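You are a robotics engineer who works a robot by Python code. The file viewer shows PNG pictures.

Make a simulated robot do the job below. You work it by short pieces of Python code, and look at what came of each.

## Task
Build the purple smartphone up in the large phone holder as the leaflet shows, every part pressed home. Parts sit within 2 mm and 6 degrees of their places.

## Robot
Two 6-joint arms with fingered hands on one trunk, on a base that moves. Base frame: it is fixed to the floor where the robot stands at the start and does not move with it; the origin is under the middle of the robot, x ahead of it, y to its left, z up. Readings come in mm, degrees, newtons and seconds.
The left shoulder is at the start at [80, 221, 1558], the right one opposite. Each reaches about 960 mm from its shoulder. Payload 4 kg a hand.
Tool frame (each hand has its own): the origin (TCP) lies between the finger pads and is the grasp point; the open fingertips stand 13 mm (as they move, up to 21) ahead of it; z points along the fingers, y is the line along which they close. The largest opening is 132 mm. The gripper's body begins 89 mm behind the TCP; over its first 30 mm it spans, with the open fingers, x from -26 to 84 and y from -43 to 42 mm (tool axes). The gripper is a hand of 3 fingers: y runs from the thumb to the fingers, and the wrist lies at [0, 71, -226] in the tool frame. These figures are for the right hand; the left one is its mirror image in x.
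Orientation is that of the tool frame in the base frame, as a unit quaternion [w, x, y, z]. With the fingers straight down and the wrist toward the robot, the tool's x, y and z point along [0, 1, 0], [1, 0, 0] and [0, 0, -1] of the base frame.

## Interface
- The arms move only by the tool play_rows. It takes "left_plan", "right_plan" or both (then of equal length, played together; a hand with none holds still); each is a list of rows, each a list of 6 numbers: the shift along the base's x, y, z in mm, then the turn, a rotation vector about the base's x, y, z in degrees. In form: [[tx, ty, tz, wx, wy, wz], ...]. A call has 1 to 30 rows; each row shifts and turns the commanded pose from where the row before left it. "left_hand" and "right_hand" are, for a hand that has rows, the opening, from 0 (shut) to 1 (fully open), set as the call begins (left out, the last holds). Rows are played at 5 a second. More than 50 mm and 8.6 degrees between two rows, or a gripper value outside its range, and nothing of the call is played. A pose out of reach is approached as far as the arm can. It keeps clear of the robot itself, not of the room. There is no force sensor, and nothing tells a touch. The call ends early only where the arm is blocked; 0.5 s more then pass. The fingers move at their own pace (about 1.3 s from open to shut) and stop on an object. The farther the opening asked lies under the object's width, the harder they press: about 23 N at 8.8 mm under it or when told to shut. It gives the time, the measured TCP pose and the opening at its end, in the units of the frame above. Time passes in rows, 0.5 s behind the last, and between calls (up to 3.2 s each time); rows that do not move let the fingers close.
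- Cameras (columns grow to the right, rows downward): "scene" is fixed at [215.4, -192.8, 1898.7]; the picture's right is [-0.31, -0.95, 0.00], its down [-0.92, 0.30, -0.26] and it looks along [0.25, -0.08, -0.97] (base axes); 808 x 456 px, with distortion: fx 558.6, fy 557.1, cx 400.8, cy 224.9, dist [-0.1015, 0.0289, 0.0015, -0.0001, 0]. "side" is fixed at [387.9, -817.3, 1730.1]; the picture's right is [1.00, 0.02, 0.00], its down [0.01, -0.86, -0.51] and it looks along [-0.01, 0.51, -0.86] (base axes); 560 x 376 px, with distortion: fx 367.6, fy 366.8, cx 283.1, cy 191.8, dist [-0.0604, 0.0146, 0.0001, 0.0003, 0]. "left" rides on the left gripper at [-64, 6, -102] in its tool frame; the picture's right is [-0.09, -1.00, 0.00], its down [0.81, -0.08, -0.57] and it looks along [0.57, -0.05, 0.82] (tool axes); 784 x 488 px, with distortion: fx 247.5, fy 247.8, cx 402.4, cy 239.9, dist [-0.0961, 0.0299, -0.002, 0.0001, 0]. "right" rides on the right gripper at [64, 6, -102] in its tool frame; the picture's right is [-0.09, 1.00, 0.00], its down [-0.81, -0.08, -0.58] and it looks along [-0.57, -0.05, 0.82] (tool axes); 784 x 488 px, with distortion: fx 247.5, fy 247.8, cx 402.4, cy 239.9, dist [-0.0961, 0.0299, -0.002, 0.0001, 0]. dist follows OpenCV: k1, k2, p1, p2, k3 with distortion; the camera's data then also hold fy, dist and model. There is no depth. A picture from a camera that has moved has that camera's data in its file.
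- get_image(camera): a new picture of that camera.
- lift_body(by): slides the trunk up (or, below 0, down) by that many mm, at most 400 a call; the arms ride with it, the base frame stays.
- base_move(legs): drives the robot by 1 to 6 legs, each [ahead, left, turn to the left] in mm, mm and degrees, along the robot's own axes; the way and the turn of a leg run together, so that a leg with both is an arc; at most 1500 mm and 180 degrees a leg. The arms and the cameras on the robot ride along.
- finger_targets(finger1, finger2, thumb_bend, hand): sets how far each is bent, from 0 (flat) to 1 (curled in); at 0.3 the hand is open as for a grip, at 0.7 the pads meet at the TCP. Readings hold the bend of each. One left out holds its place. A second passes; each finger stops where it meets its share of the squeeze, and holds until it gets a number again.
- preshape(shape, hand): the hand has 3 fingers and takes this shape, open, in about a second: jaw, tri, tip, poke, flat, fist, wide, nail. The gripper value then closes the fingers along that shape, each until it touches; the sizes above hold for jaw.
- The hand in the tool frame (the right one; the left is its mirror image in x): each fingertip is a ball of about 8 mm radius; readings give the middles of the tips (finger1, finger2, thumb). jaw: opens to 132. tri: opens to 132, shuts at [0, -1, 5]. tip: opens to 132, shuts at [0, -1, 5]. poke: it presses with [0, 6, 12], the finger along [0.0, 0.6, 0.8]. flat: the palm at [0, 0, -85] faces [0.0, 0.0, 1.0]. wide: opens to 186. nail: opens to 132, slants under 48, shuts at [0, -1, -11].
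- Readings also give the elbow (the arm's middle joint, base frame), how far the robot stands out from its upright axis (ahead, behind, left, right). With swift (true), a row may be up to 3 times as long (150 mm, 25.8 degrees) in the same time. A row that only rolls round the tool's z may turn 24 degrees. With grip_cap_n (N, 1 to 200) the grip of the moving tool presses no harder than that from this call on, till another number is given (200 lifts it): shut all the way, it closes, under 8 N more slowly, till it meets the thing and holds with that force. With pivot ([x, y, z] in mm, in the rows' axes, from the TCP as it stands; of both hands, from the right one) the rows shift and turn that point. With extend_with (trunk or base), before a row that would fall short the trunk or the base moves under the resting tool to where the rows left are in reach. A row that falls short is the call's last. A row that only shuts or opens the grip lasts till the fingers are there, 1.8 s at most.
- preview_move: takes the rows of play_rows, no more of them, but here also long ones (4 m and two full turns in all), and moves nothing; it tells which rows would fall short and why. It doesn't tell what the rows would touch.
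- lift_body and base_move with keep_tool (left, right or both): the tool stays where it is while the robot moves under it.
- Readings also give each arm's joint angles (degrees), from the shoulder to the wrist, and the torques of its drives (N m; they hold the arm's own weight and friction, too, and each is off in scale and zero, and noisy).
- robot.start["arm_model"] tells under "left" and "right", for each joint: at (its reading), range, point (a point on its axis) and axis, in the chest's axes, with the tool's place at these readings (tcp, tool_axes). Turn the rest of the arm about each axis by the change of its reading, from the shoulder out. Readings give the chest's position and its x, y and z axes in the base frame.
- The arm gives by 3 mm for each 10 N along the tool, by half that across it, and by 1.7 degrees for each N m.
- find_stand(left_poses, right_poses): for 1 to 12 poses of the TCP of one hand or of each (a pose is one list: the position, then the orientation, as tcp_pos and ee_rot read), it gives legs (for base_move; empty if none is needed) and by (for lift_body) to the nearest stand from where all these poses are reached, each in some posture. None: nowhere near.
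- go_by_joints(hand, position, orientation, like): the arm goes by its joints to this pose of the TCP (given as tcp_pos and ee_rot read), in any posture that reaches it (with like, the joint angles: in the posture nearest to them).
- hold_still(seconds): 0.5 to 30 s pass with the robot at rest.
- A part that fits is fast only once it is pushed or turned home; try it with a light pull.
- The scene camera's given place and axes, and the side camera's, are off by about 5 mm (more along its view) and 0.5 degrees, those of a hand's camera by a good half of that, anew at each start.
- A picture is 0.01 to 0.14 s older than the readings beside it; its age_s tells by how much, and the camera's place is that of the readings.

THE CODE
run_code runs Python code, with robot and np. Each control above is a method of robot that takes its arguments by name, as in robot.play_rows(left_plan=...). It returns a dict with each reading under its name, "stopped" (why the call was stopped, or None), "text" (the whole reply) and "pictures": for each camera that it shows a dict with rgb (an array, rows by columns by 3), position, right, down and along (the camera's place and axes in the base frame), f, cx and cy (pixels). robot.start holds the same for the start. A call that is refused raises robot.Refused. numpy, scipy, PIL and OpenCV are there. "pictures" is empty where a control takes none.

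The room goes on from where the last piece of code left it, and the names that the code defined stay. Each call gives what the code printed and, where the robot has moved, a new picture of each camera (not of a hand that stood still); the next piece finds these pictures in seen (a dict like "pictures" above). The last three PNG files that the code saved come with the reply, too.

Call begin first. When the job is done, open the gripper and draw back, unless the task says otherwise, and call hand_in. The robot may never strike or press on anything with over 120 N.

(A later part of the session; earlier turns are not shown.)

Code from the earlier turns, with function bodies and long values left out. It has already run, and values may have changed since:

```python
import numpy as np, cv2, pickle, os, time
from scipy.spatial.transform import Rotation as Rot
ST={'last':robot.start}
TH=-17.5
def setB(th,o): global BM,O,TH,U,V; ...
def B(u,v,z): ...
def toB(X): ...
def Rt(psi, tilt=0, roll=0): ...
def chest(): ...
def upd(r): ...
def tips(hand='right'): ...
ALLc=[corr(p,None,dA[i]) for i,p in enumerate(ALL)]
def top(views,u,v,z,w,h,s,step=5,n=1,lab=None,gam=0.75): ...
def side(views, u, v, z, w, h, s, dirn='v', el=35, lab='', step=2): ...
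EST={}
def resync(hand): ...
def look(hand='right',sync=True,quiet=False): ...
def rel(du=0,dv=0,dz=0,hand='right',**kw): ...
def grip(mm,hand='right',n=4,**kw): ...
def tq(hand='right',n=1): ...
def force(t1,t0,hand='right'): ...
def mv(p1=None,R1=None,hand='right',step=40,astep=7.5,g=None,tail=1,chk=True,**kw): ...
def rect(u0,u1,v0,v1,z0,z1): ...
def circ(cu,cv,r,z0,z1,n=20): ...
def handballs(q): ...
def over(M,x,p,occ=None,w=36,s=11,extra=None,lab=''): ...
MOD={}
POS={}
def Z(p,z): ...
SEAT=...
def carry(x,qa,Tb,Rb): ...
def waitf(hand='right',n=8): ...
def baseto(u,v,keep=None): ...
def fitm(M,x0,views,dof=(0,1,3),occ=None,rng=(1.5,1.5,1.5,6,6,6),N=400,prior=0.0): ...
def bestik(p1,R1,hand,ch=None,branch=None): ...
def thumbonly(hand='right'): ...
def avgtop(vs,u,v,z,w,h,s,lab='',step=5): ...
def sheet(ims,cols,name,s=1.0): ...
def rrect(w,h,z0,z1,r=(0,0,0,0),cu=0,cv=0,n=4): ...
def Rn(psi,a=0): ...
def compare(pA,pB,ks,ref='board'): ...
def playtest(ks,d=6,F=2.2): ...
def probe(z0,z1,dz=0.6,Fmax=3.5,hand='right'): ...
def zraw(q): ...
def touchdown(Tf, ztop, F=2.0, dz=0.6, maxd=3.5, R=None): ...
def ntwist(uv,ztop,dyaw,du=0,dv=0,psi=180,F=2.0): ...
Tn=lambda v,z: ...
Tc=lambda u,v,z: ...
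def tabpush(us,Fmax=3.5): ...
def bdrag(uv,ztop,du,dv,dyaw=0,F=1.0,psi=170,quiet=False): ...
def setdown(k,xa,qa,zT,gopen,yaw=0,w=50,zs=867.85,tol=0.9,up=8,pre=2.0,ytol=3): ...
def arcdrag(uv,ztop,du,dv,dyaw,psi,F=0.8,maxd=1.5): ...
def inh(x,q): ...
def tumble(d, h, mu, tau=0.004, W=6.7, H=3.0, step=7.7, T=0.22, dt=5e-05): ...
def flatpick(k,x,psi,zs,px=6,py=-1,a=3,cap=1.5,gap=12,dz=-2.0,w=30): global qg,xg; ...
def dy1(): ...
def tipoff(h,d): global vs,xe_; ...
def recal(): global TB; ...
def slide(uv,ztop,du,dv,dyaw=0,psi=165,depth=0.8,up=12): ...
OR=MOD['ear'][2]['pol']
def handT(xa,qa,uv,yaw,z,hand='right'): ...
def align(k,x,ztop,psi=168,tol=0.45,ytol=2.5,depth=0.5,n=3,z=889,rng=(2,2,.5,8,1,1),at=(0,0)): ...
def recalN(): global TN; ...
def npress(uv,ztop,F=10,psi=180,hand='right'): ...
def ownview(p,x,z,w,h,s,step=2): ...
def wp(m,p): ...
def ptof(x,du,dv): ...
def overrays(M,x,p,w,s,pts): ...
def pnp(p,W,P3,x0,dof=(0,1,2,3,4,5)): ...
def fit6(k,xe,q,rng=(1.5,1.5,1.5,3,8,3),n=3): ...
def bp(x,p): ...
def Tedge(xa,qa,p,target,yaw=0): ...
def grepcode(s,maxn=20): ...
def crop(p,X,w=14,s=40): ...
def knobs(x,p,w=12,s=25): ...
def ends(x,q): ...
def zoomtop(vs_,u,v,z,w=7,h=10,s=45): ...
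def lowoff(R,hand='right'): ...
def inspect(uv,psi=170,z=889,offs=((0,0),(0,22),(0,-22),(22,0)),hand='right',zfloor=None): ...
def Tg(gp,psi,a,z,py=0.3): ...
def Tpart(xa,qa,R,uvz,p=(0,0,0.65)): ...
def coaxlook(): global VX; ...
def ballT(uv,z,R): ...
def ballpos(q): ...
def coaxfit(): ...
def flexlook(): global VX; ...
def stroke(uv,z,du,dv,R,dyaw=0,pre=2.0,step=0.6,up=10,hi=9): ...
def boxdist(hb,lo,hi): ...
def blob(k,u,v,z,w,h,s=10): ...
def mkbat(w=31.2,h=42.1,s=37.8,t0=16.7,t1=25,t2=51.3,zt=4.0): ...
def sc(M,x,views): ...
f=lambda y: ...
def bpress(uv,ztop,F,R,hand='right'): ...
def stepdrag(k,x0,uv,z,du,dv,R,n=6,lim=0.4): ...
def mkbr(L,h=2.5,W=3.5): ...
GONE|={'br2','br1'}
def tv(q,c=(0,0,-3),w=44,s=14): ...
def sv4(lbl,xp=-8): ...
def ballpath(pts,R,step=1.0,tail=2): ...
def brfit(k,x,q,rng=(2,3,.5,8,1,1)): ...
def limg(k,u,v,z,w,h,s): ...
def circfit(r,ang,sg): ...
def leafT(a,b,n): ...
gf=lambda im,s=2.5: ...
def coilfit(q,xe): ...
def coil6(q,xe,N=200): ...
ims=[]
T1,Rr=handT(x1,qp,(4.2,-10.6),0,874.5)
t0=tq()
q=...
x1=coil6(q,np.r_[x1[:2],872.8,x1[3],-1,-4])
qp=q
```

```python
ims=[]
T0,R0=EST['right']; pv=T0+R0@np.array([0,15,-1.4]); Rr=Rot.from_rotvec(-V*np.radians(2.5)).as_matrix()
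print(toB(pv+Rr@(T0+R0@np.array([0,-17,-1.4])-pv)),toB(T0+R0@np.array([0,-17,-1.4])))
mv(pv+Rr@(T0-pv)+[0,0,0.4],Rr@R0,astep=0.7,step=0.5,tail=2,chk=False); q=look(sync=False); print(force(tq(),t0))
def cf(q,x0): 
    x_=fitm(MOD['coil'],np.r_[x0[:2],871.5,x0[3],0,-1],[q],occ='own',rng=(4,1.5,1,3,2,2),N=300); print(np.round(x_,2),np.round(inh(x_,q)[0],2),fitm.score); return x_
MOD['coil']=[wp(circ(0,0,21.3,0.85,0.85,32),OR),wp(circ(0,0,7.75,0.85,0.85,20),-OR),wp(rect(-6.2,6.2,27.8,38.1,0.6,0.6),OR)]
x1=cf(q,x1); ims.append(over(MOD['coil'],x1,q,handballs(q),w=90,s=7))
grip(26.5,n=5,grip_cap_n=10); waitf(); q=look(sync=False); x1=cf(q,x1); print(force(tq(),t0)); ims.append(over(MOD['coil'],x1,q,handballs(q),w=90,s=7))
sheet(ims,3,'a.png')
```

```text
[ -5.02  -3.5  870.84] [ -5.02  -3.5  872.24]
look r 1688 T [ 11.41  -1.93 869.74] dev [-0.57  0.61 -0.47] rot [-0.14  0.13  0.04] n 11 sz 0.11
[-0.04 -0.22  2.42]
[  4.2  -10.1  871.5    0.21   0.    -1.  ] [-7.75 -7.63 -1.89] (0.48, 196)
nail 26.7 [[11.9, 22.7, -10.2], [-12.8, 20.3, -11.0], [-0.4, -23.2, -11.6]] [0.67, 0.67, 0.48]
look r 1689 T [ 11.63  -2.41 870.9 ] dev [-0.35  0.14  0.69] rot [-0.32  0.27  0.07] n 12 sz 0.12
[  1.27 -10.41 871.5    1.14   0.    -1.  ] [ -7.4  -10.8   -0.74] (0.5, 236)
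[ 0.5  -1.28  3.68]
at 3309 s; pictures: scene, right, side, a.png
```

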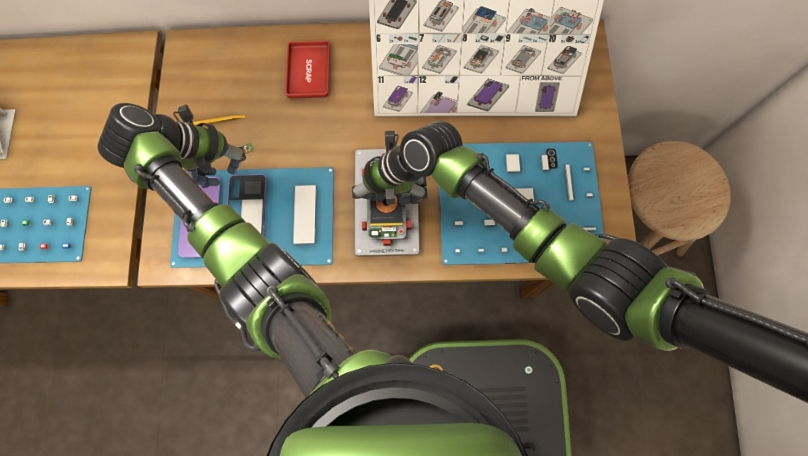

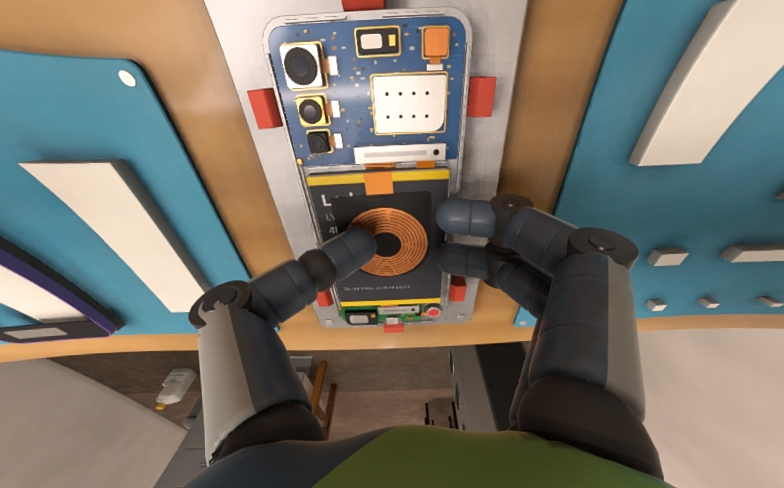

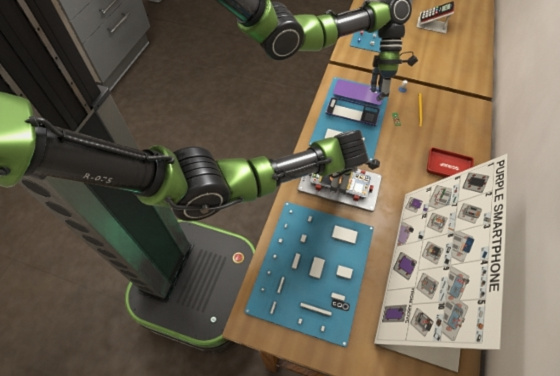

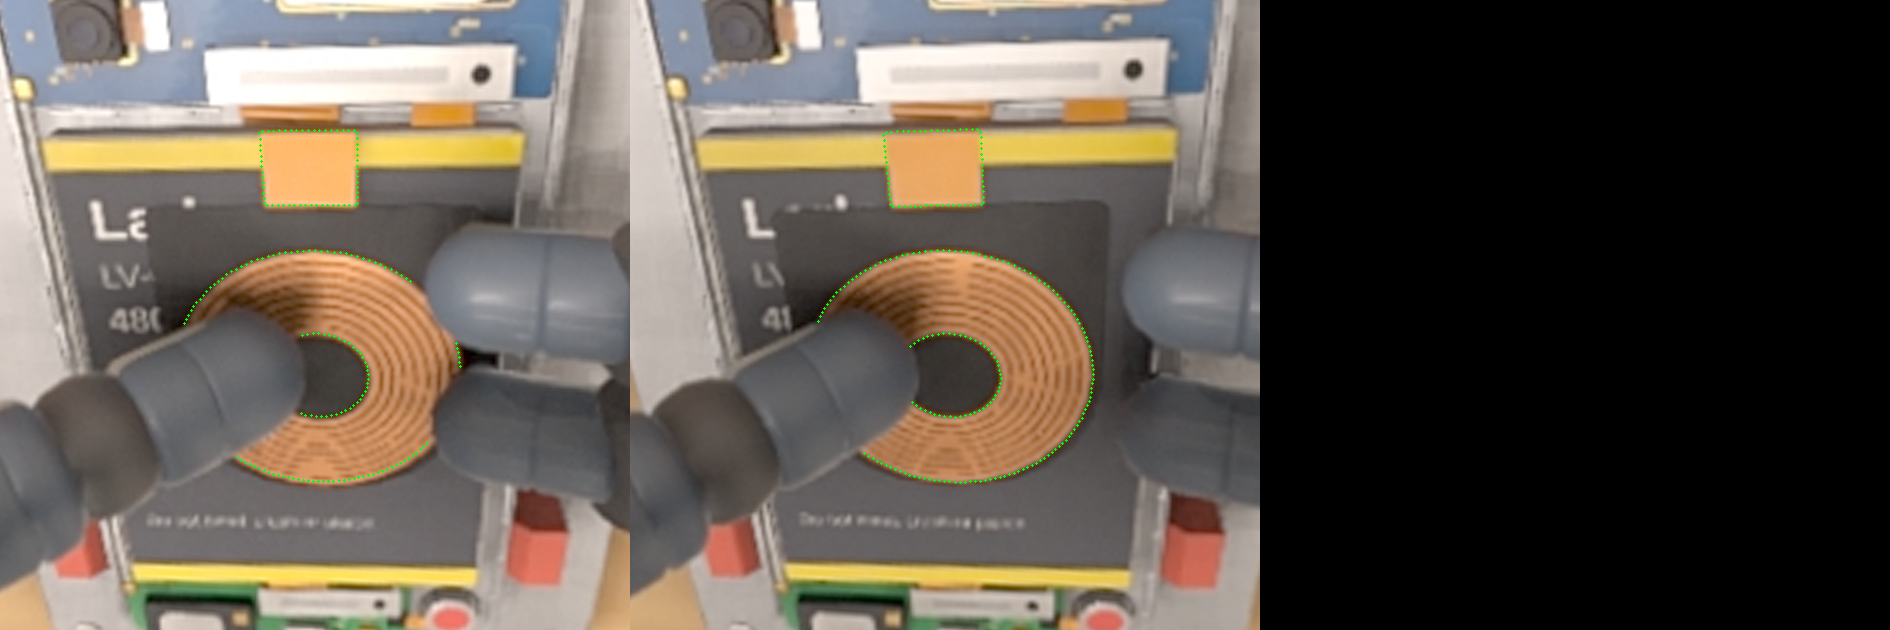

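```python
rel(dz=3,step=1,tail=0,chk=False); rel(dz=22,step=8,tail=0,chk=False); mv(EST['right'][0],Rt(-90),tail=0); thumbonly(); _=recal(); GONE.add('batS')
vs=inspect((1,0),psi=-90,z=889,offs=((0,10),(0,45),(20,30),(-20,30)))
x=fitm(MOD['coil'],np.r_[x1[:2],871.3,x1[3],0,0],vs[:1],occ='own',N=100); print(x,fitm.score,x[:2]-SEAT['coil'][:2])
x6=fitm(MOD['coil'],x,vs,dof=(0,1,2,3,4,5),occ='own',rng=(1,1,1,2,2,2),N=100); print(x6,fitm.score)
sheet([avgtop(vs[:1],0,0,871.8,80,80,11,'coil')],1,'a.png')
```

```text
fingers 144.2 [[11.9, 103.8, -13.5], [-12.5, 104.0, -13.9], [0.3, -55.0, 3.9]] [0.01, 0.0, 0.43]
TB [  0.   -54.8    3.76] [  0.   -54.7    3.75] [  0.3 -55.    3.9]
[  0.59 -11.09 871.3    1.13   0.     0.  ] (0.49, 282) [-0.01 -0.19]
[  0.52 -10.89 872.16   1.02  -0.95   0.46] (0.51, 1128)
at 3322 s; pictures: scene, right, side, a.png
```

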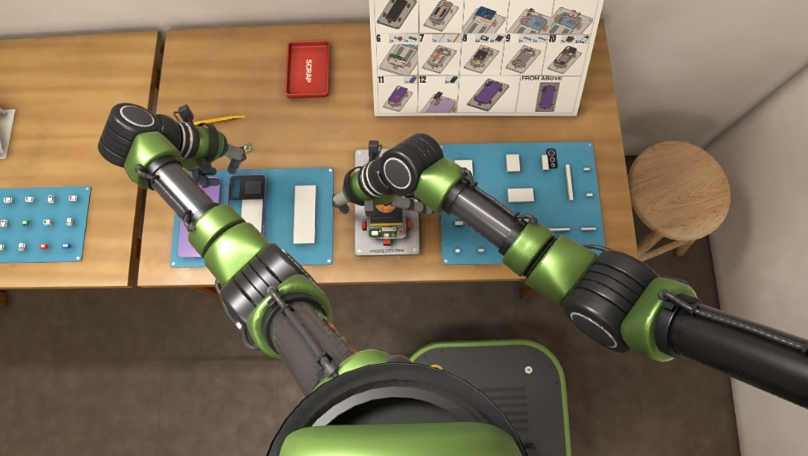

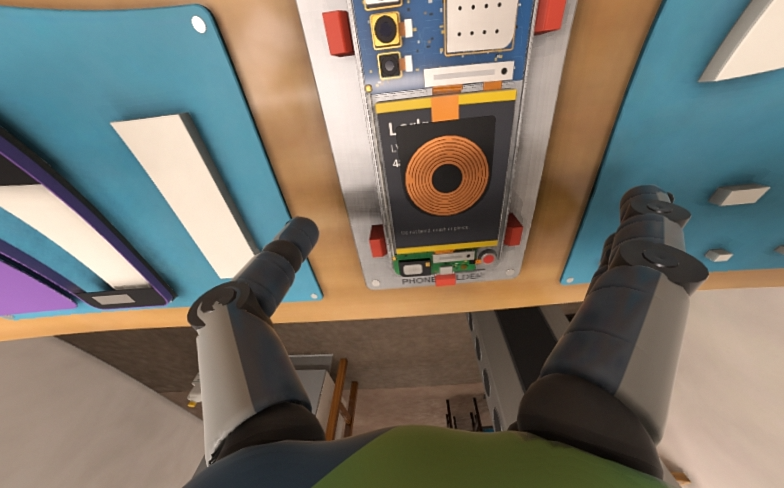

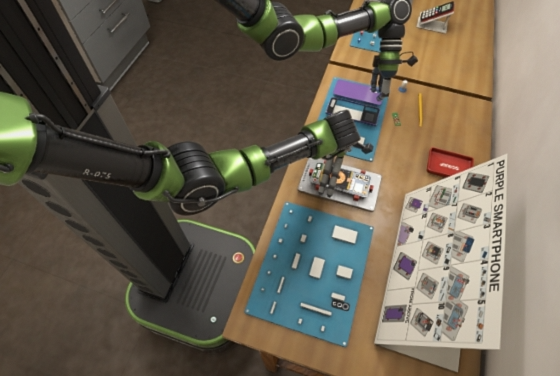

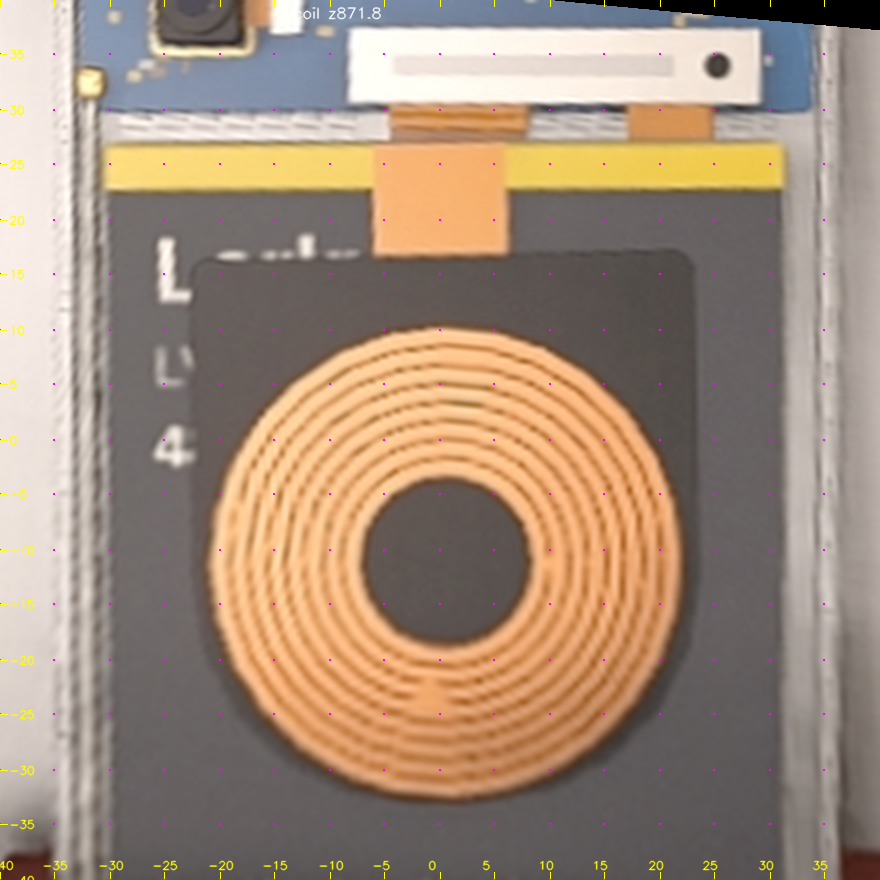

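```python
xco=x.copy(); Rb=Rn(-90,6)
_=bpress((0.6,-6),872.0,12,Rb)
vs=inspect((1,0),psi=-90,z=889,offs=((0,10),)); x=fitm(MOD['coil'],xco,vs,occ='own',N=60); print(x,fitm.score); xco=x.copy()
stepdrag('coil',xco,(2,6),871.0,-1.0,0,Rb,n=4,lim=0.5)
vs=inspect((1,0),psi=-90,z=889,offs=((0,10),)); x=fitm(MOD['coil'],xco,vs,occ='own',N=60); print(x,fitm.score,x-xco)
```

```text
push cmd/true/F(tip): 877.6/878.5/0.9N(-0.2,-5.8,880.4) 876.1/879.1/4.9N(-0.5,-6.4,880.4) 874.6/880.1/9.0N(-0.5,-7.1,879.9) 873.1/876.6/5.0N(-1.2,-4.9,880.2) 871.6/876.0/7.7N(-1.2,-4.9,879.8) 870.1/875.6/9.9N(-1.5,-5.5,880.2) 868.6/875.3/11.4N(-1.6,-5.5,880.2) 867.1/874.9/13.5N(-0.7,-6.3,879.5)
[  0.55 -11.12 871.3    1.17   0.     0.  ] (0.48, 282)
[  2.18   5.45 871.51] [  0.71 -11.19 871.3    1.55] [-0.08 -0.03  0.03]
[  1.43   5.45 871.17] [  0.73 -11.24 871.3    1.51] [ 1.02 -0.16  1.78]
[  0.36   5.35 871.24] [  0.83 -11.36 871.3    1.79] [ 0.09 -0.11  0.31]
[ -0.44   5.43 871.44] [  0.92 -11.39 871.3    1.9 ] [ 0.75 -0.33  0.73]
[ -1.35   5.47 871.24] [  0.87 -11.33 871.3    1.89] [ 1.26 -0.08  1.8 ]
[  0.56 -11.13 871.3    1.19   0.     0.  ] (0.49, 282) [ 0.01 -0.    0.    0.02  0.    0.  ]
at 3346 s; pictures: scene, right, side
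```

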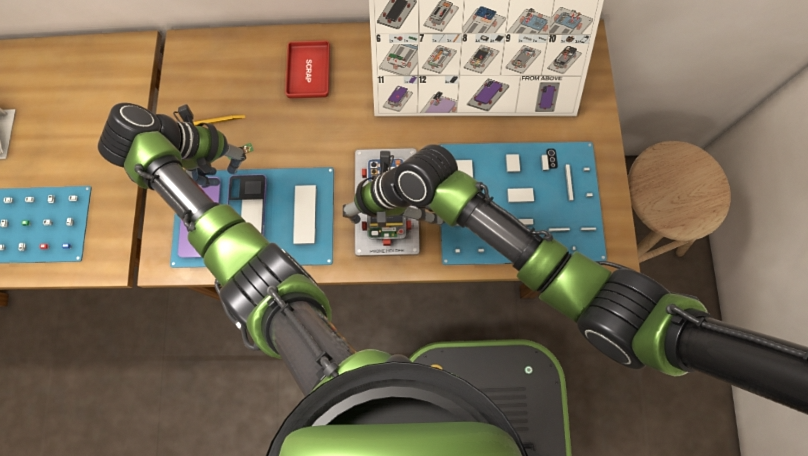

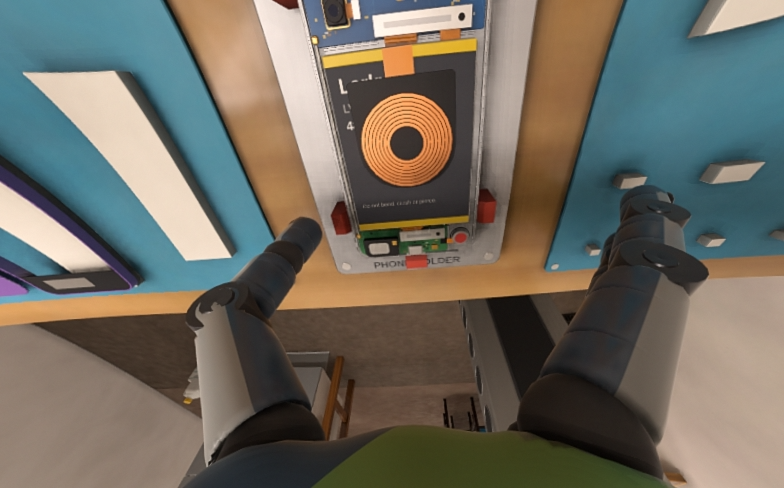

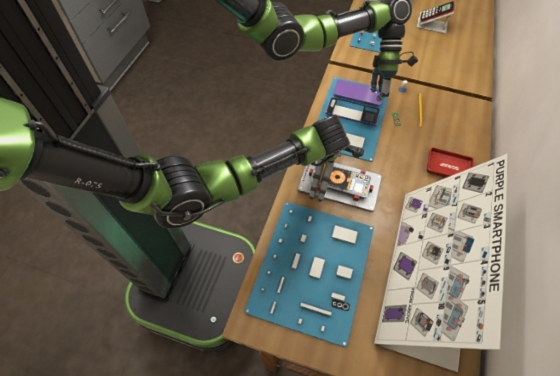

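```python
POS['coil']=x.copy()
VF=inspect((0,0),psi=-90,z=889,offs=((-15,62),(15,62),(-20,30),(-20,-10),(-15,-62),(15,-62)))
print([p['n'] for p in VF])
for k in SEAT:
    if k in MOD and k not in('flex','coax'):
        s_=np.array(SEAT[k],float); x0=np.r_[s_,0,0][:6] if k not in POS else np.r_[POS[k],0,0][:6]
        if np.abs(x0[:2]-s_[:2]).max()>3: x0=np.r_[s_,0,0][:6]
        vv=sorted(VF,key=lambda p:np.linalg.norm(toB(p['position'])[:2]-[0,8]-s_[:2]))[:1]
        if k in('bat',): vv=VF
        x_=fitm(MOD[k],x0,vv,occ='own',N=60,rng=(1,1,1,4,1,1)); print(k,np.round(x_[:4],2),'err',np.round(x_[:2]-s_[:2],2),fitm.score)
sheet([avgtop(VF[:2],0,56,869.5,84,60,11,'top'),avgtop(VF[4:],0,-60,869.5,84,50,11,'bottom')],2,'a.png')
```

```text
[14, 13, 14, 8, 15, 16]
cam1 [-22.39  66.58 867.9    3.11] err [-0.23 -0.16] (0.74, 136)
cam2 [-22.2   52.04 867.82   0.76] err [-0.02 -0.15] (0.79, 100)
cam3 [-22.32  40.37 867.76  -0.18] err [-0.13  0.08] (0.83, 84)
ear [  4.55  72.62 867.91   0.19] err [-0.09  0.01] (0.91, 94)
fcam [ 24.63  71.85 867.89  -5.6 ] err [0.09 0.3 ] (0.42, 66)
shield [ 15.02  52.22 867.8   -1.02] err [-0.   -0.08] (1.07, 64)
shieldF [ 14.97  52.17 867.8   -1.25] err [-0.05 -0.14] (0.81, 167)
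sub [ -7.17 -69.28 866.85   0.29] err [-0.17  0.29] (0.55, 214)
vib [ 27.85 -68.76 866.8   -2.27] err [0.01 0.09] (0.79, 95)
spk [-19.85 -71.07 867.85  -0.71] err [0.05 0.03] (0.76, 158)
bat [  0.36 -14.87 867.1    0.24] err [-0.24  0.13] (0.6, 702)
br2 [  5.15 -64.2  867.85   0.25] err [-0.  -0.3] (0.7, 126)
br1 [ 10.41  34.2  867.85   0.1 ] err [ 0.01 -0.15] (0.75, 136)
coil [  0.65 -11.26 871.3    1.02] err [ 0.05 -0.36] (0.55, 243)
at 3353 s; pictures: scene, right, side, a.png
```

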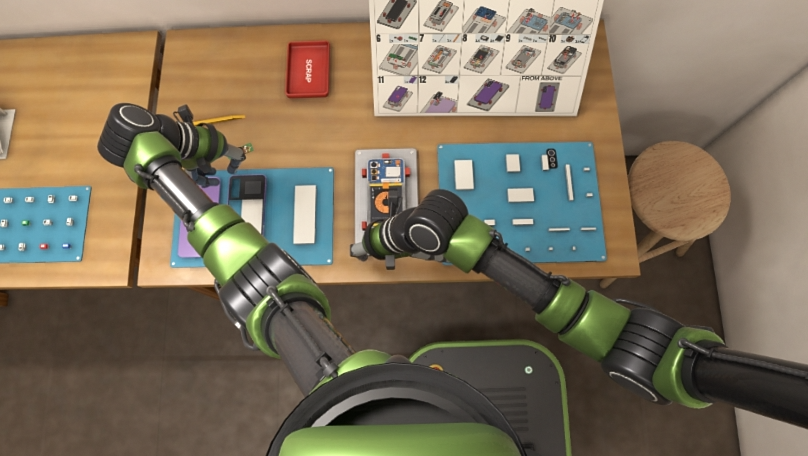

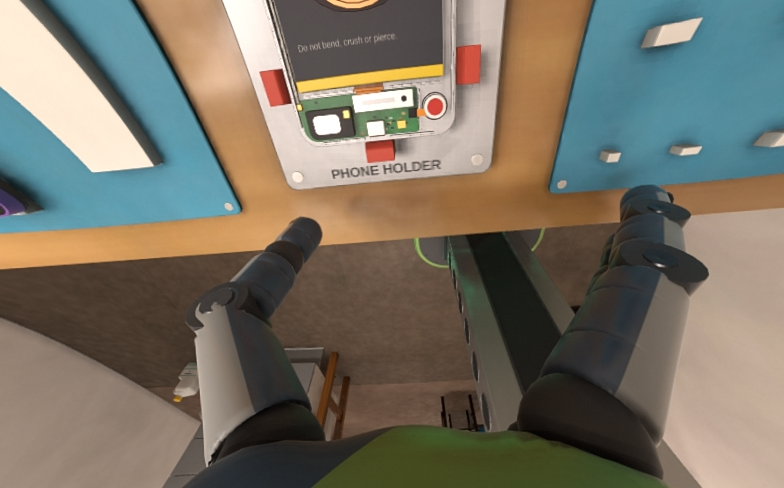

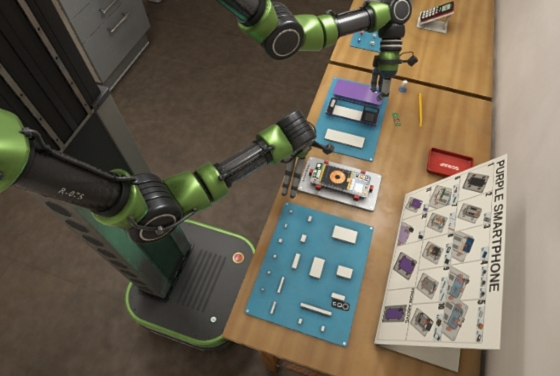

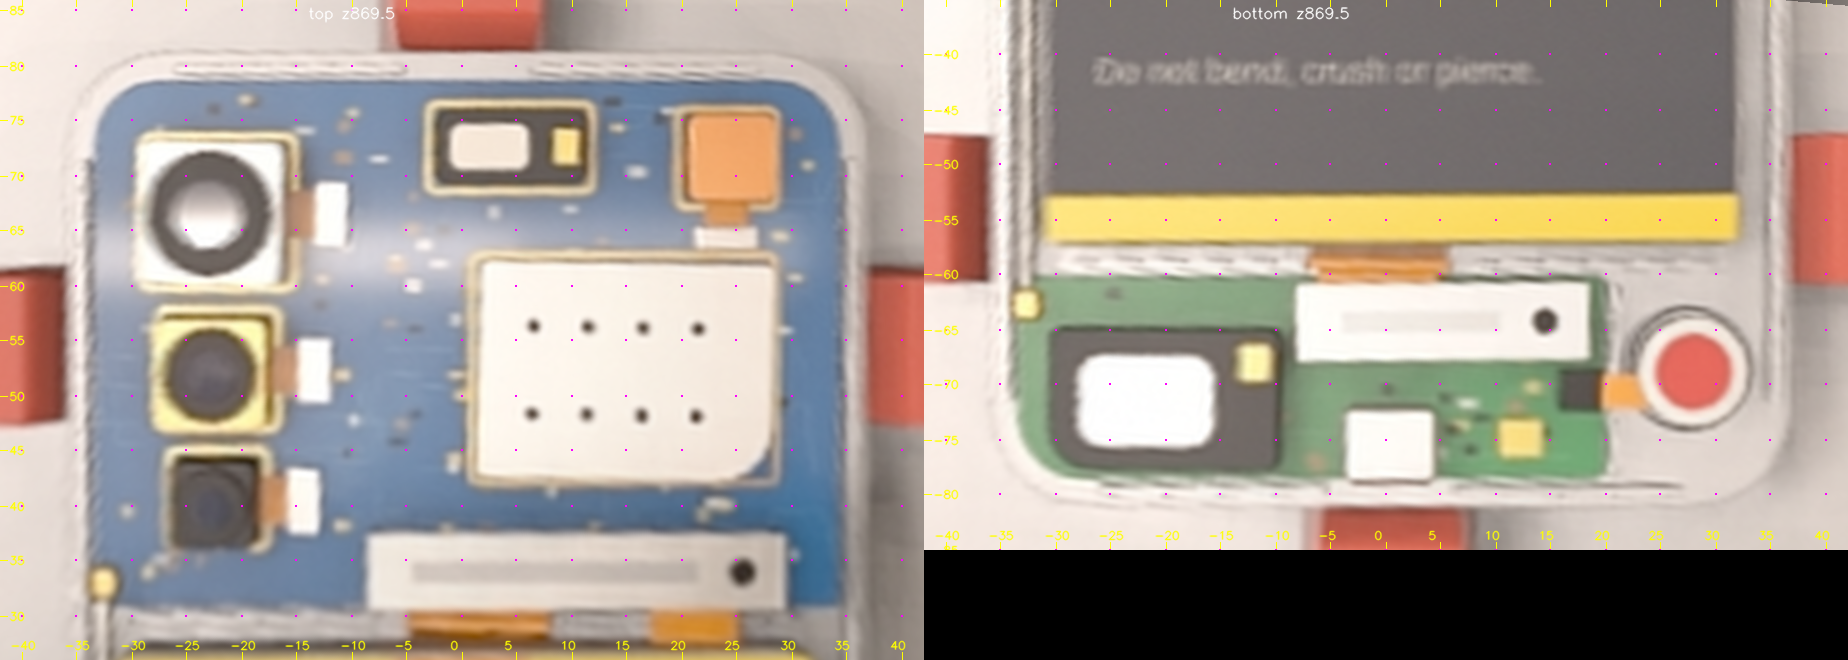

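```python
print(MOD['fcam'][0]['P'].min(0),MOD['fcam'][0]['P'].max(0),[ (m['z0'],m['z1'],m.get('pol')) for m in MOD['fcam']])
sheet([avgtop(VF[1:2],24.5,70,870.65,20,20,40,'fcam',2),avgtop(VF[:1],-21,66.5,871,22,20,40,'cam1',2)],2,'a.png')
x_=fitm([wp(rrect(8.0,8.2,2.8,2.8,(1,1,1,1)),OR)],[24.6,71.7,867.85,0],VF[:2],occ='own',rng=(1,1,1,6,1,1)); print(x_,fitm.score)
```

```text
[-4. -4.] [4. 4.] [(0, np.float64(2.8), array([ 0.8,  0.1, -0.6])), (0, np.float64(1.1), array([0.58, 0.58, 0.58]))]
[ 24.65  72.36 867.85  -1.55   0.     0.  ] (0.45, 96)
at 3353 s; pictures: a.png
```

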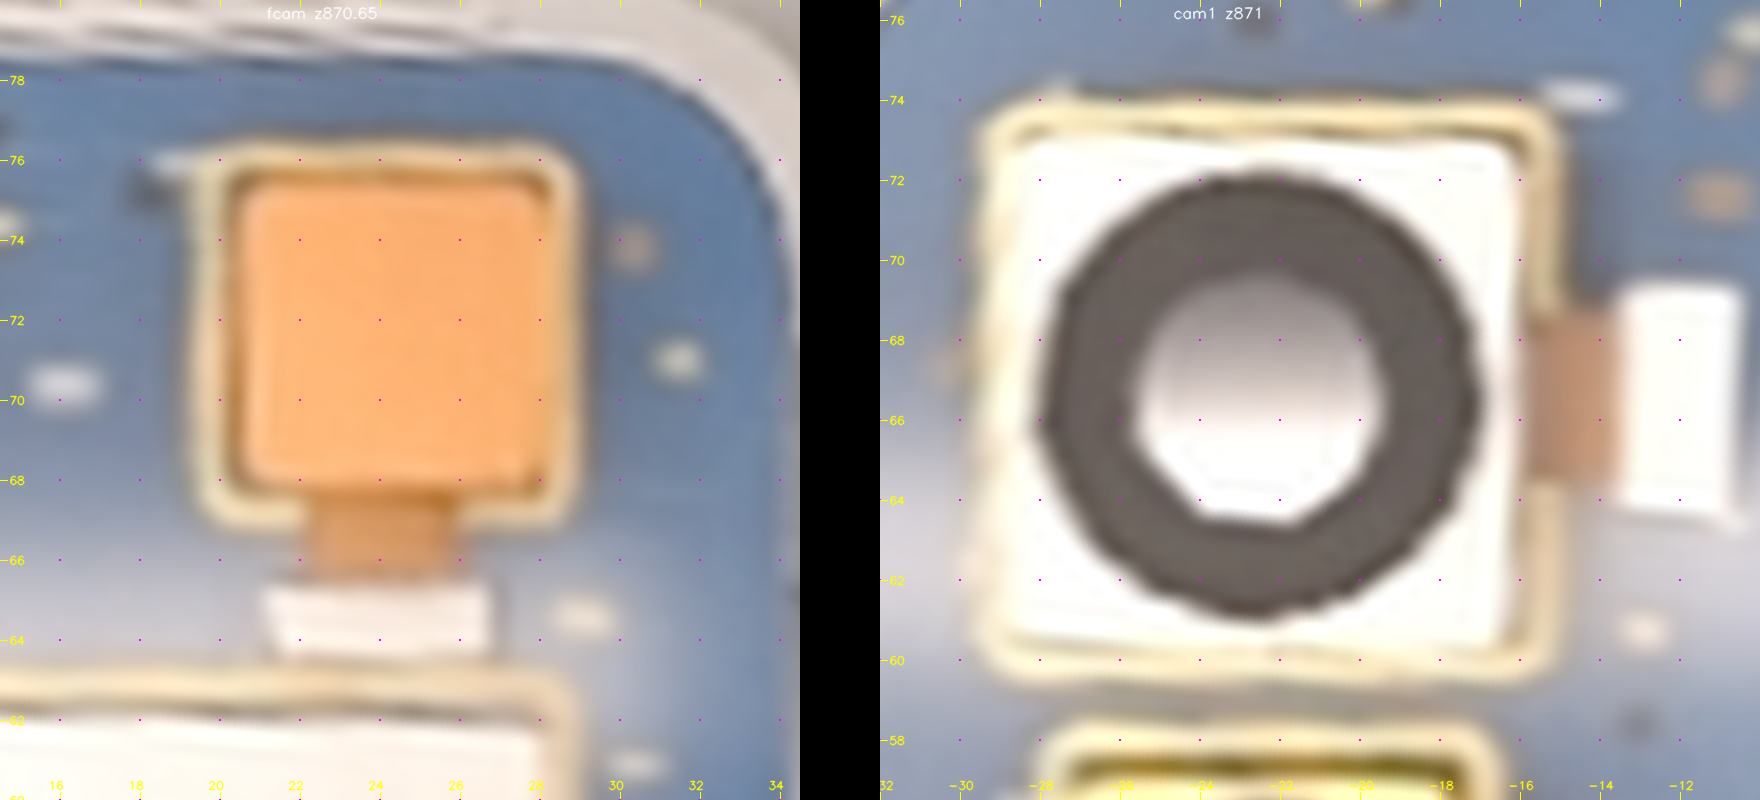

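```python
sheet([top(ALLc,-322,-24.7,857,200,190,4.8,lab='frame+cover'),avgtop(VF[2:4],-20,0,867.5,50,130,7,'left side')],2,'a.png')
sheet([side(ALLc,-236.4,-24.7,853,180,24,10,'u'),side(ALLc,-312,-24.7,853,180,24,10,'-u'),side(ALLc,-274,-106.7,853,90,24,10,'v')],1,'b.png')
```

```text
at 3353 s; pictures: a.png, b.png
```

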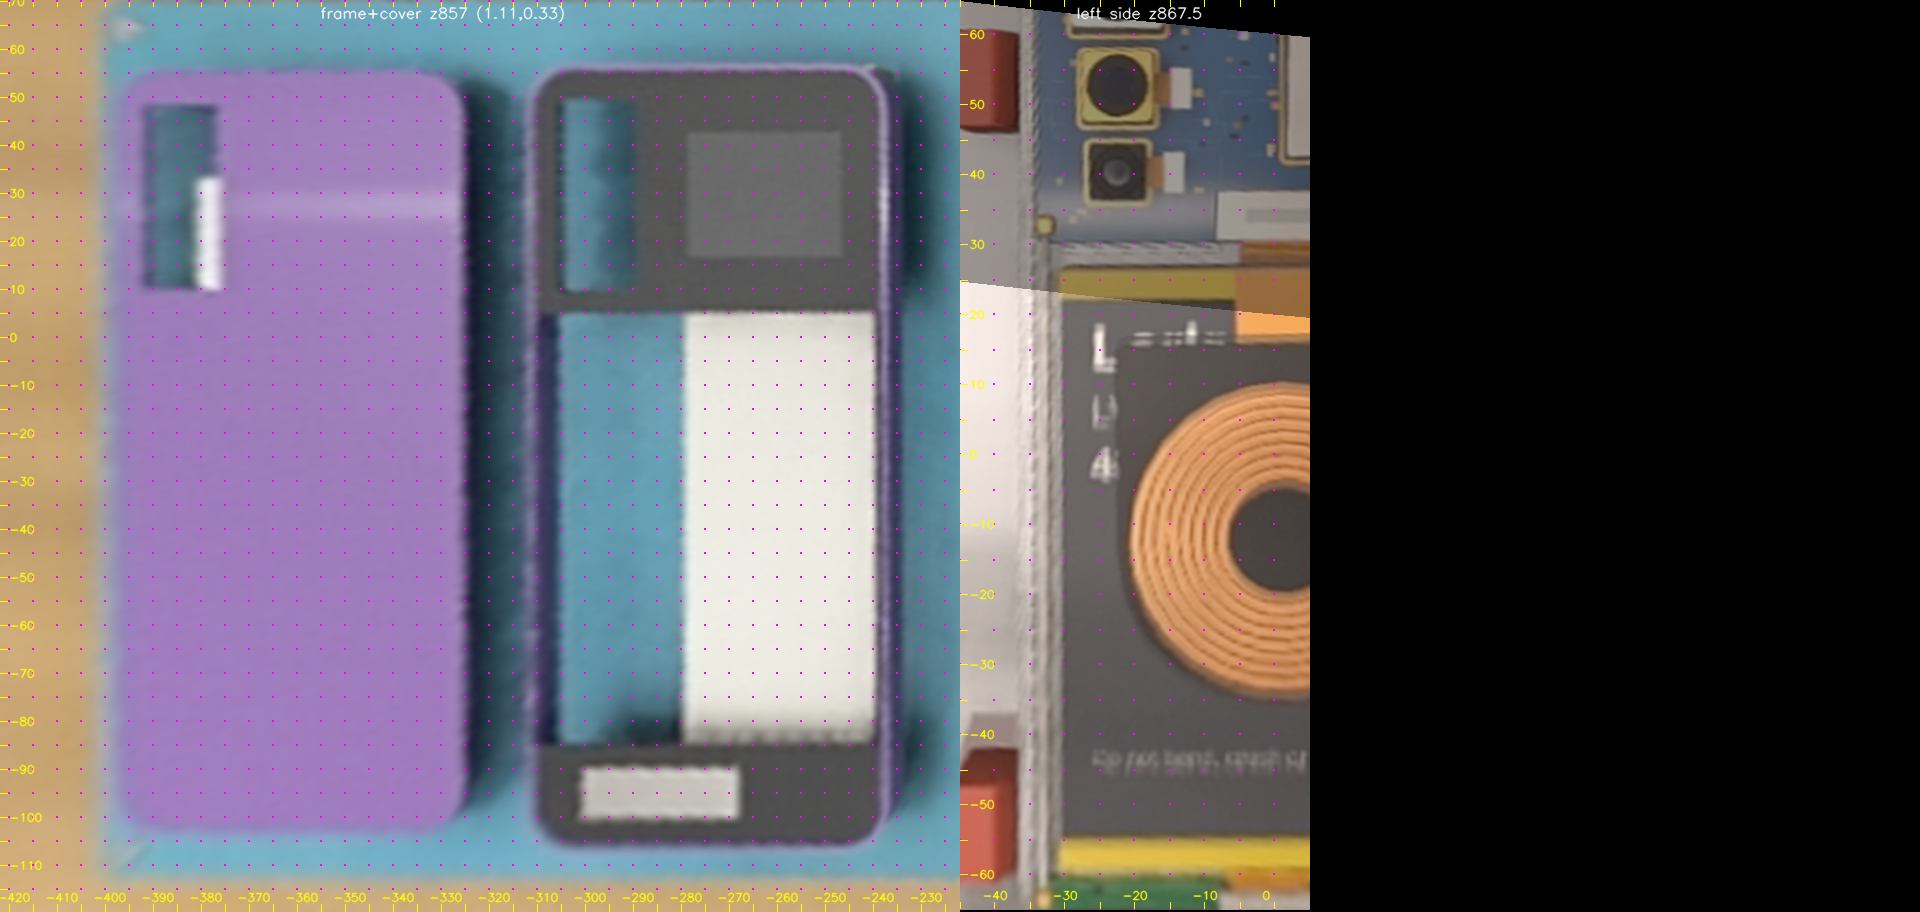

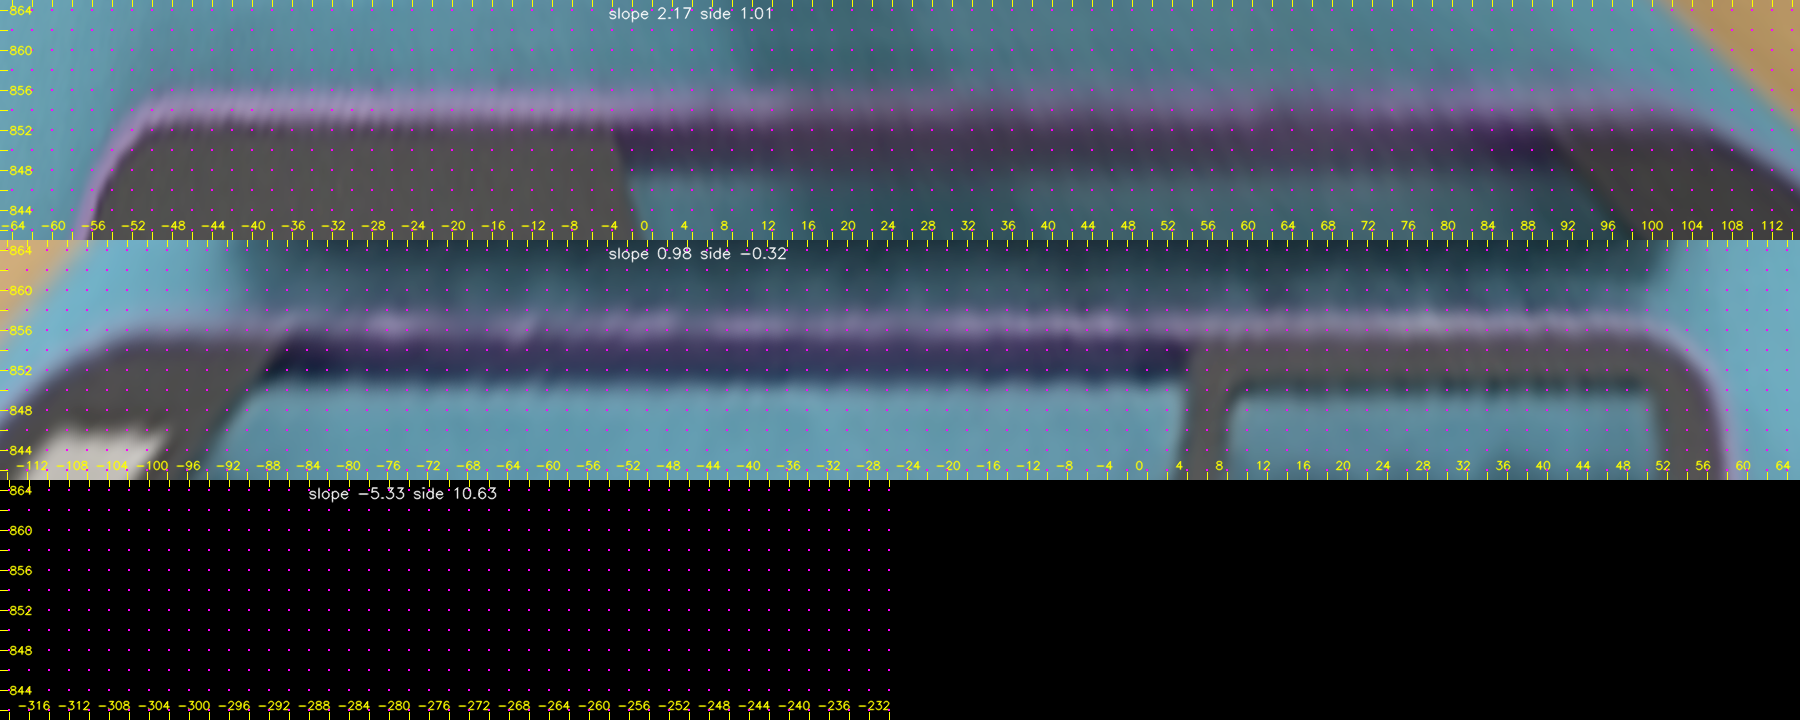

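```python
c0=toB(chest()[0])
for bu in (-90,-40,10,60):
    sh=(bu,-479,c0[2])
    def mg(uvz,psi,hand):
        b=bestik(B(*uvz),Rt(psi),hand,ch=(B(*sh),TH)); return None if b is None else (round(b[1]),int(b[0][6]),int(b[0][3]))
    for psi in (90,-90): print(bu,psi,'L',[mg(p,psi,'left') for p in ((-274,-25,860),(-274,-25,900),(-367,-25,855),(-367,-25,900),(0,0,875),(0,0,900))])
    print(bu,'R',[mg(p,ps,'right') for p,ps in (((170,0,885),-90),((170,0,885),90),((55,0,880),-90),((150,-20,930),-90))])
print(ST['last']['left_joint angles'],toB(EST['left'][0]))
print(BM.T@Rt(90))
```

```text
-90 90 L [(21, 87, 91), (16, 91, 98), (13, 75, 87), (7, 80, 95), (44, 114, 76), (41, 117, 80)]
-90 -90 L [(14, -78, 88), (9, -82, 95), (23, -88, 90), (17, -93, 98), (6, -49, 50), (2, -51, 57)]
-90 R [(12, 80, 88), (19, -89, 91), (22, 92, 90), (7, 87, 100)]
-40 90 L [(16, 81, 90), (11, 85, 97), (10, 70, 83), (4, 74, 91), (40, 111, 81), (36, 113, 85)]
-40 -90 L [(18, -83, 90), (13, -88, 97), (28, -94, 90), (22, -98, 98), (4, -55, 62), (0, -57, 67)]
-40 R [(16, 86, 90), (14, -84, 90), (27, 98, 90), (11, 93, 101)]
10 90 L [(12, 75, 87), (7, 79, 94), (7, 64, 79), (1, 69, 87), (35, 106, 85), (32, 109, 89)]
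10 -90 L [(23, -89, 91), (18, -94, 98), (33, -99, 89), (27, -104, 97), (4, -60, 70), (1, -63, 75)]
10 R [(20, 91, 91), (10, -78, 87), (31, 103, 88), (16, 99, 102)]
60 90 L [(9, 69, 84), (3, 74, 91), (5, 59, 73), (-1, 63, 81), (31, 101, 88), (28, 104, 92)]
60 -90 L [(28, -95, 91), (23, -99, 98), (37, -105, 86), (31, -109, 94), (6, -66, 77), (2, -69, 81)]
60 R [(25, 97, 91), (7, -73, 84), (36, 108, 85), (21, 104, 101)]
[43.6, 32.4, 0.0, 57.3, 37.8, -104.9, 71.3] [-303.89   37.65  927.66]
[[ 0. -1.  0.]
 [-1. -0.  0.]
 [ 0.  0. -1.]]
at 3353 s; pictures: none, as the robot has not moved
```

```python
mv(Z(EST['right'][0],905),tail=0); upd(robot.preshape(shape='jaw',hand='right')); grip(40,n=1)
mv(B(170,0,925),Rt(-90),tail=0)
baseto(-50,-479,keep='both')
grip(100,'left',n=3)
mv(B(-274,0,915),Rt(90),'left',tail=2); ql=look('left')
VL=[]
for p_ in ((-274,-25,895),(-274,-75,895),(-274,-130,895),(-330,-75,895),(-367,-40,895),(-367,-110,895),(-310,0,895),(-230,-25,895)):
    mv(B(*p_),Rt(90),'left',tail=2); VL.append(look('left',quiet=True))
print([(p['n'],round(p['sig'][2],2)) for p in VL])
sheet([avgtop(VL[:1],-274,10,857.5,100,110,8,'frame top'),avgtop(VL[2:3],-274,-70,857.5,100,110,8,'frame bottom')],2,'a.png')
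```

```text
chest [ -44.63 -481.79 1491.9 ]
look l 1722 T [-273.      1.21  915.4 ] dev [1.   1.21 0.4 ] rot [ 0.03 -0.21  0.04] n 2 sz 0.40
[(3, np.float64(0.34)), (3, np.float64(0.36)), (1, np.float64(0.4)), (1, np.float64(0.38)), (1, np.float64(0.39)), (1, np.float64(0.38)), (2, np.float64(0.37)), (3, np.float64(0.31))]
at 3378 s; pictures: scene, right, left, side, a.png
```

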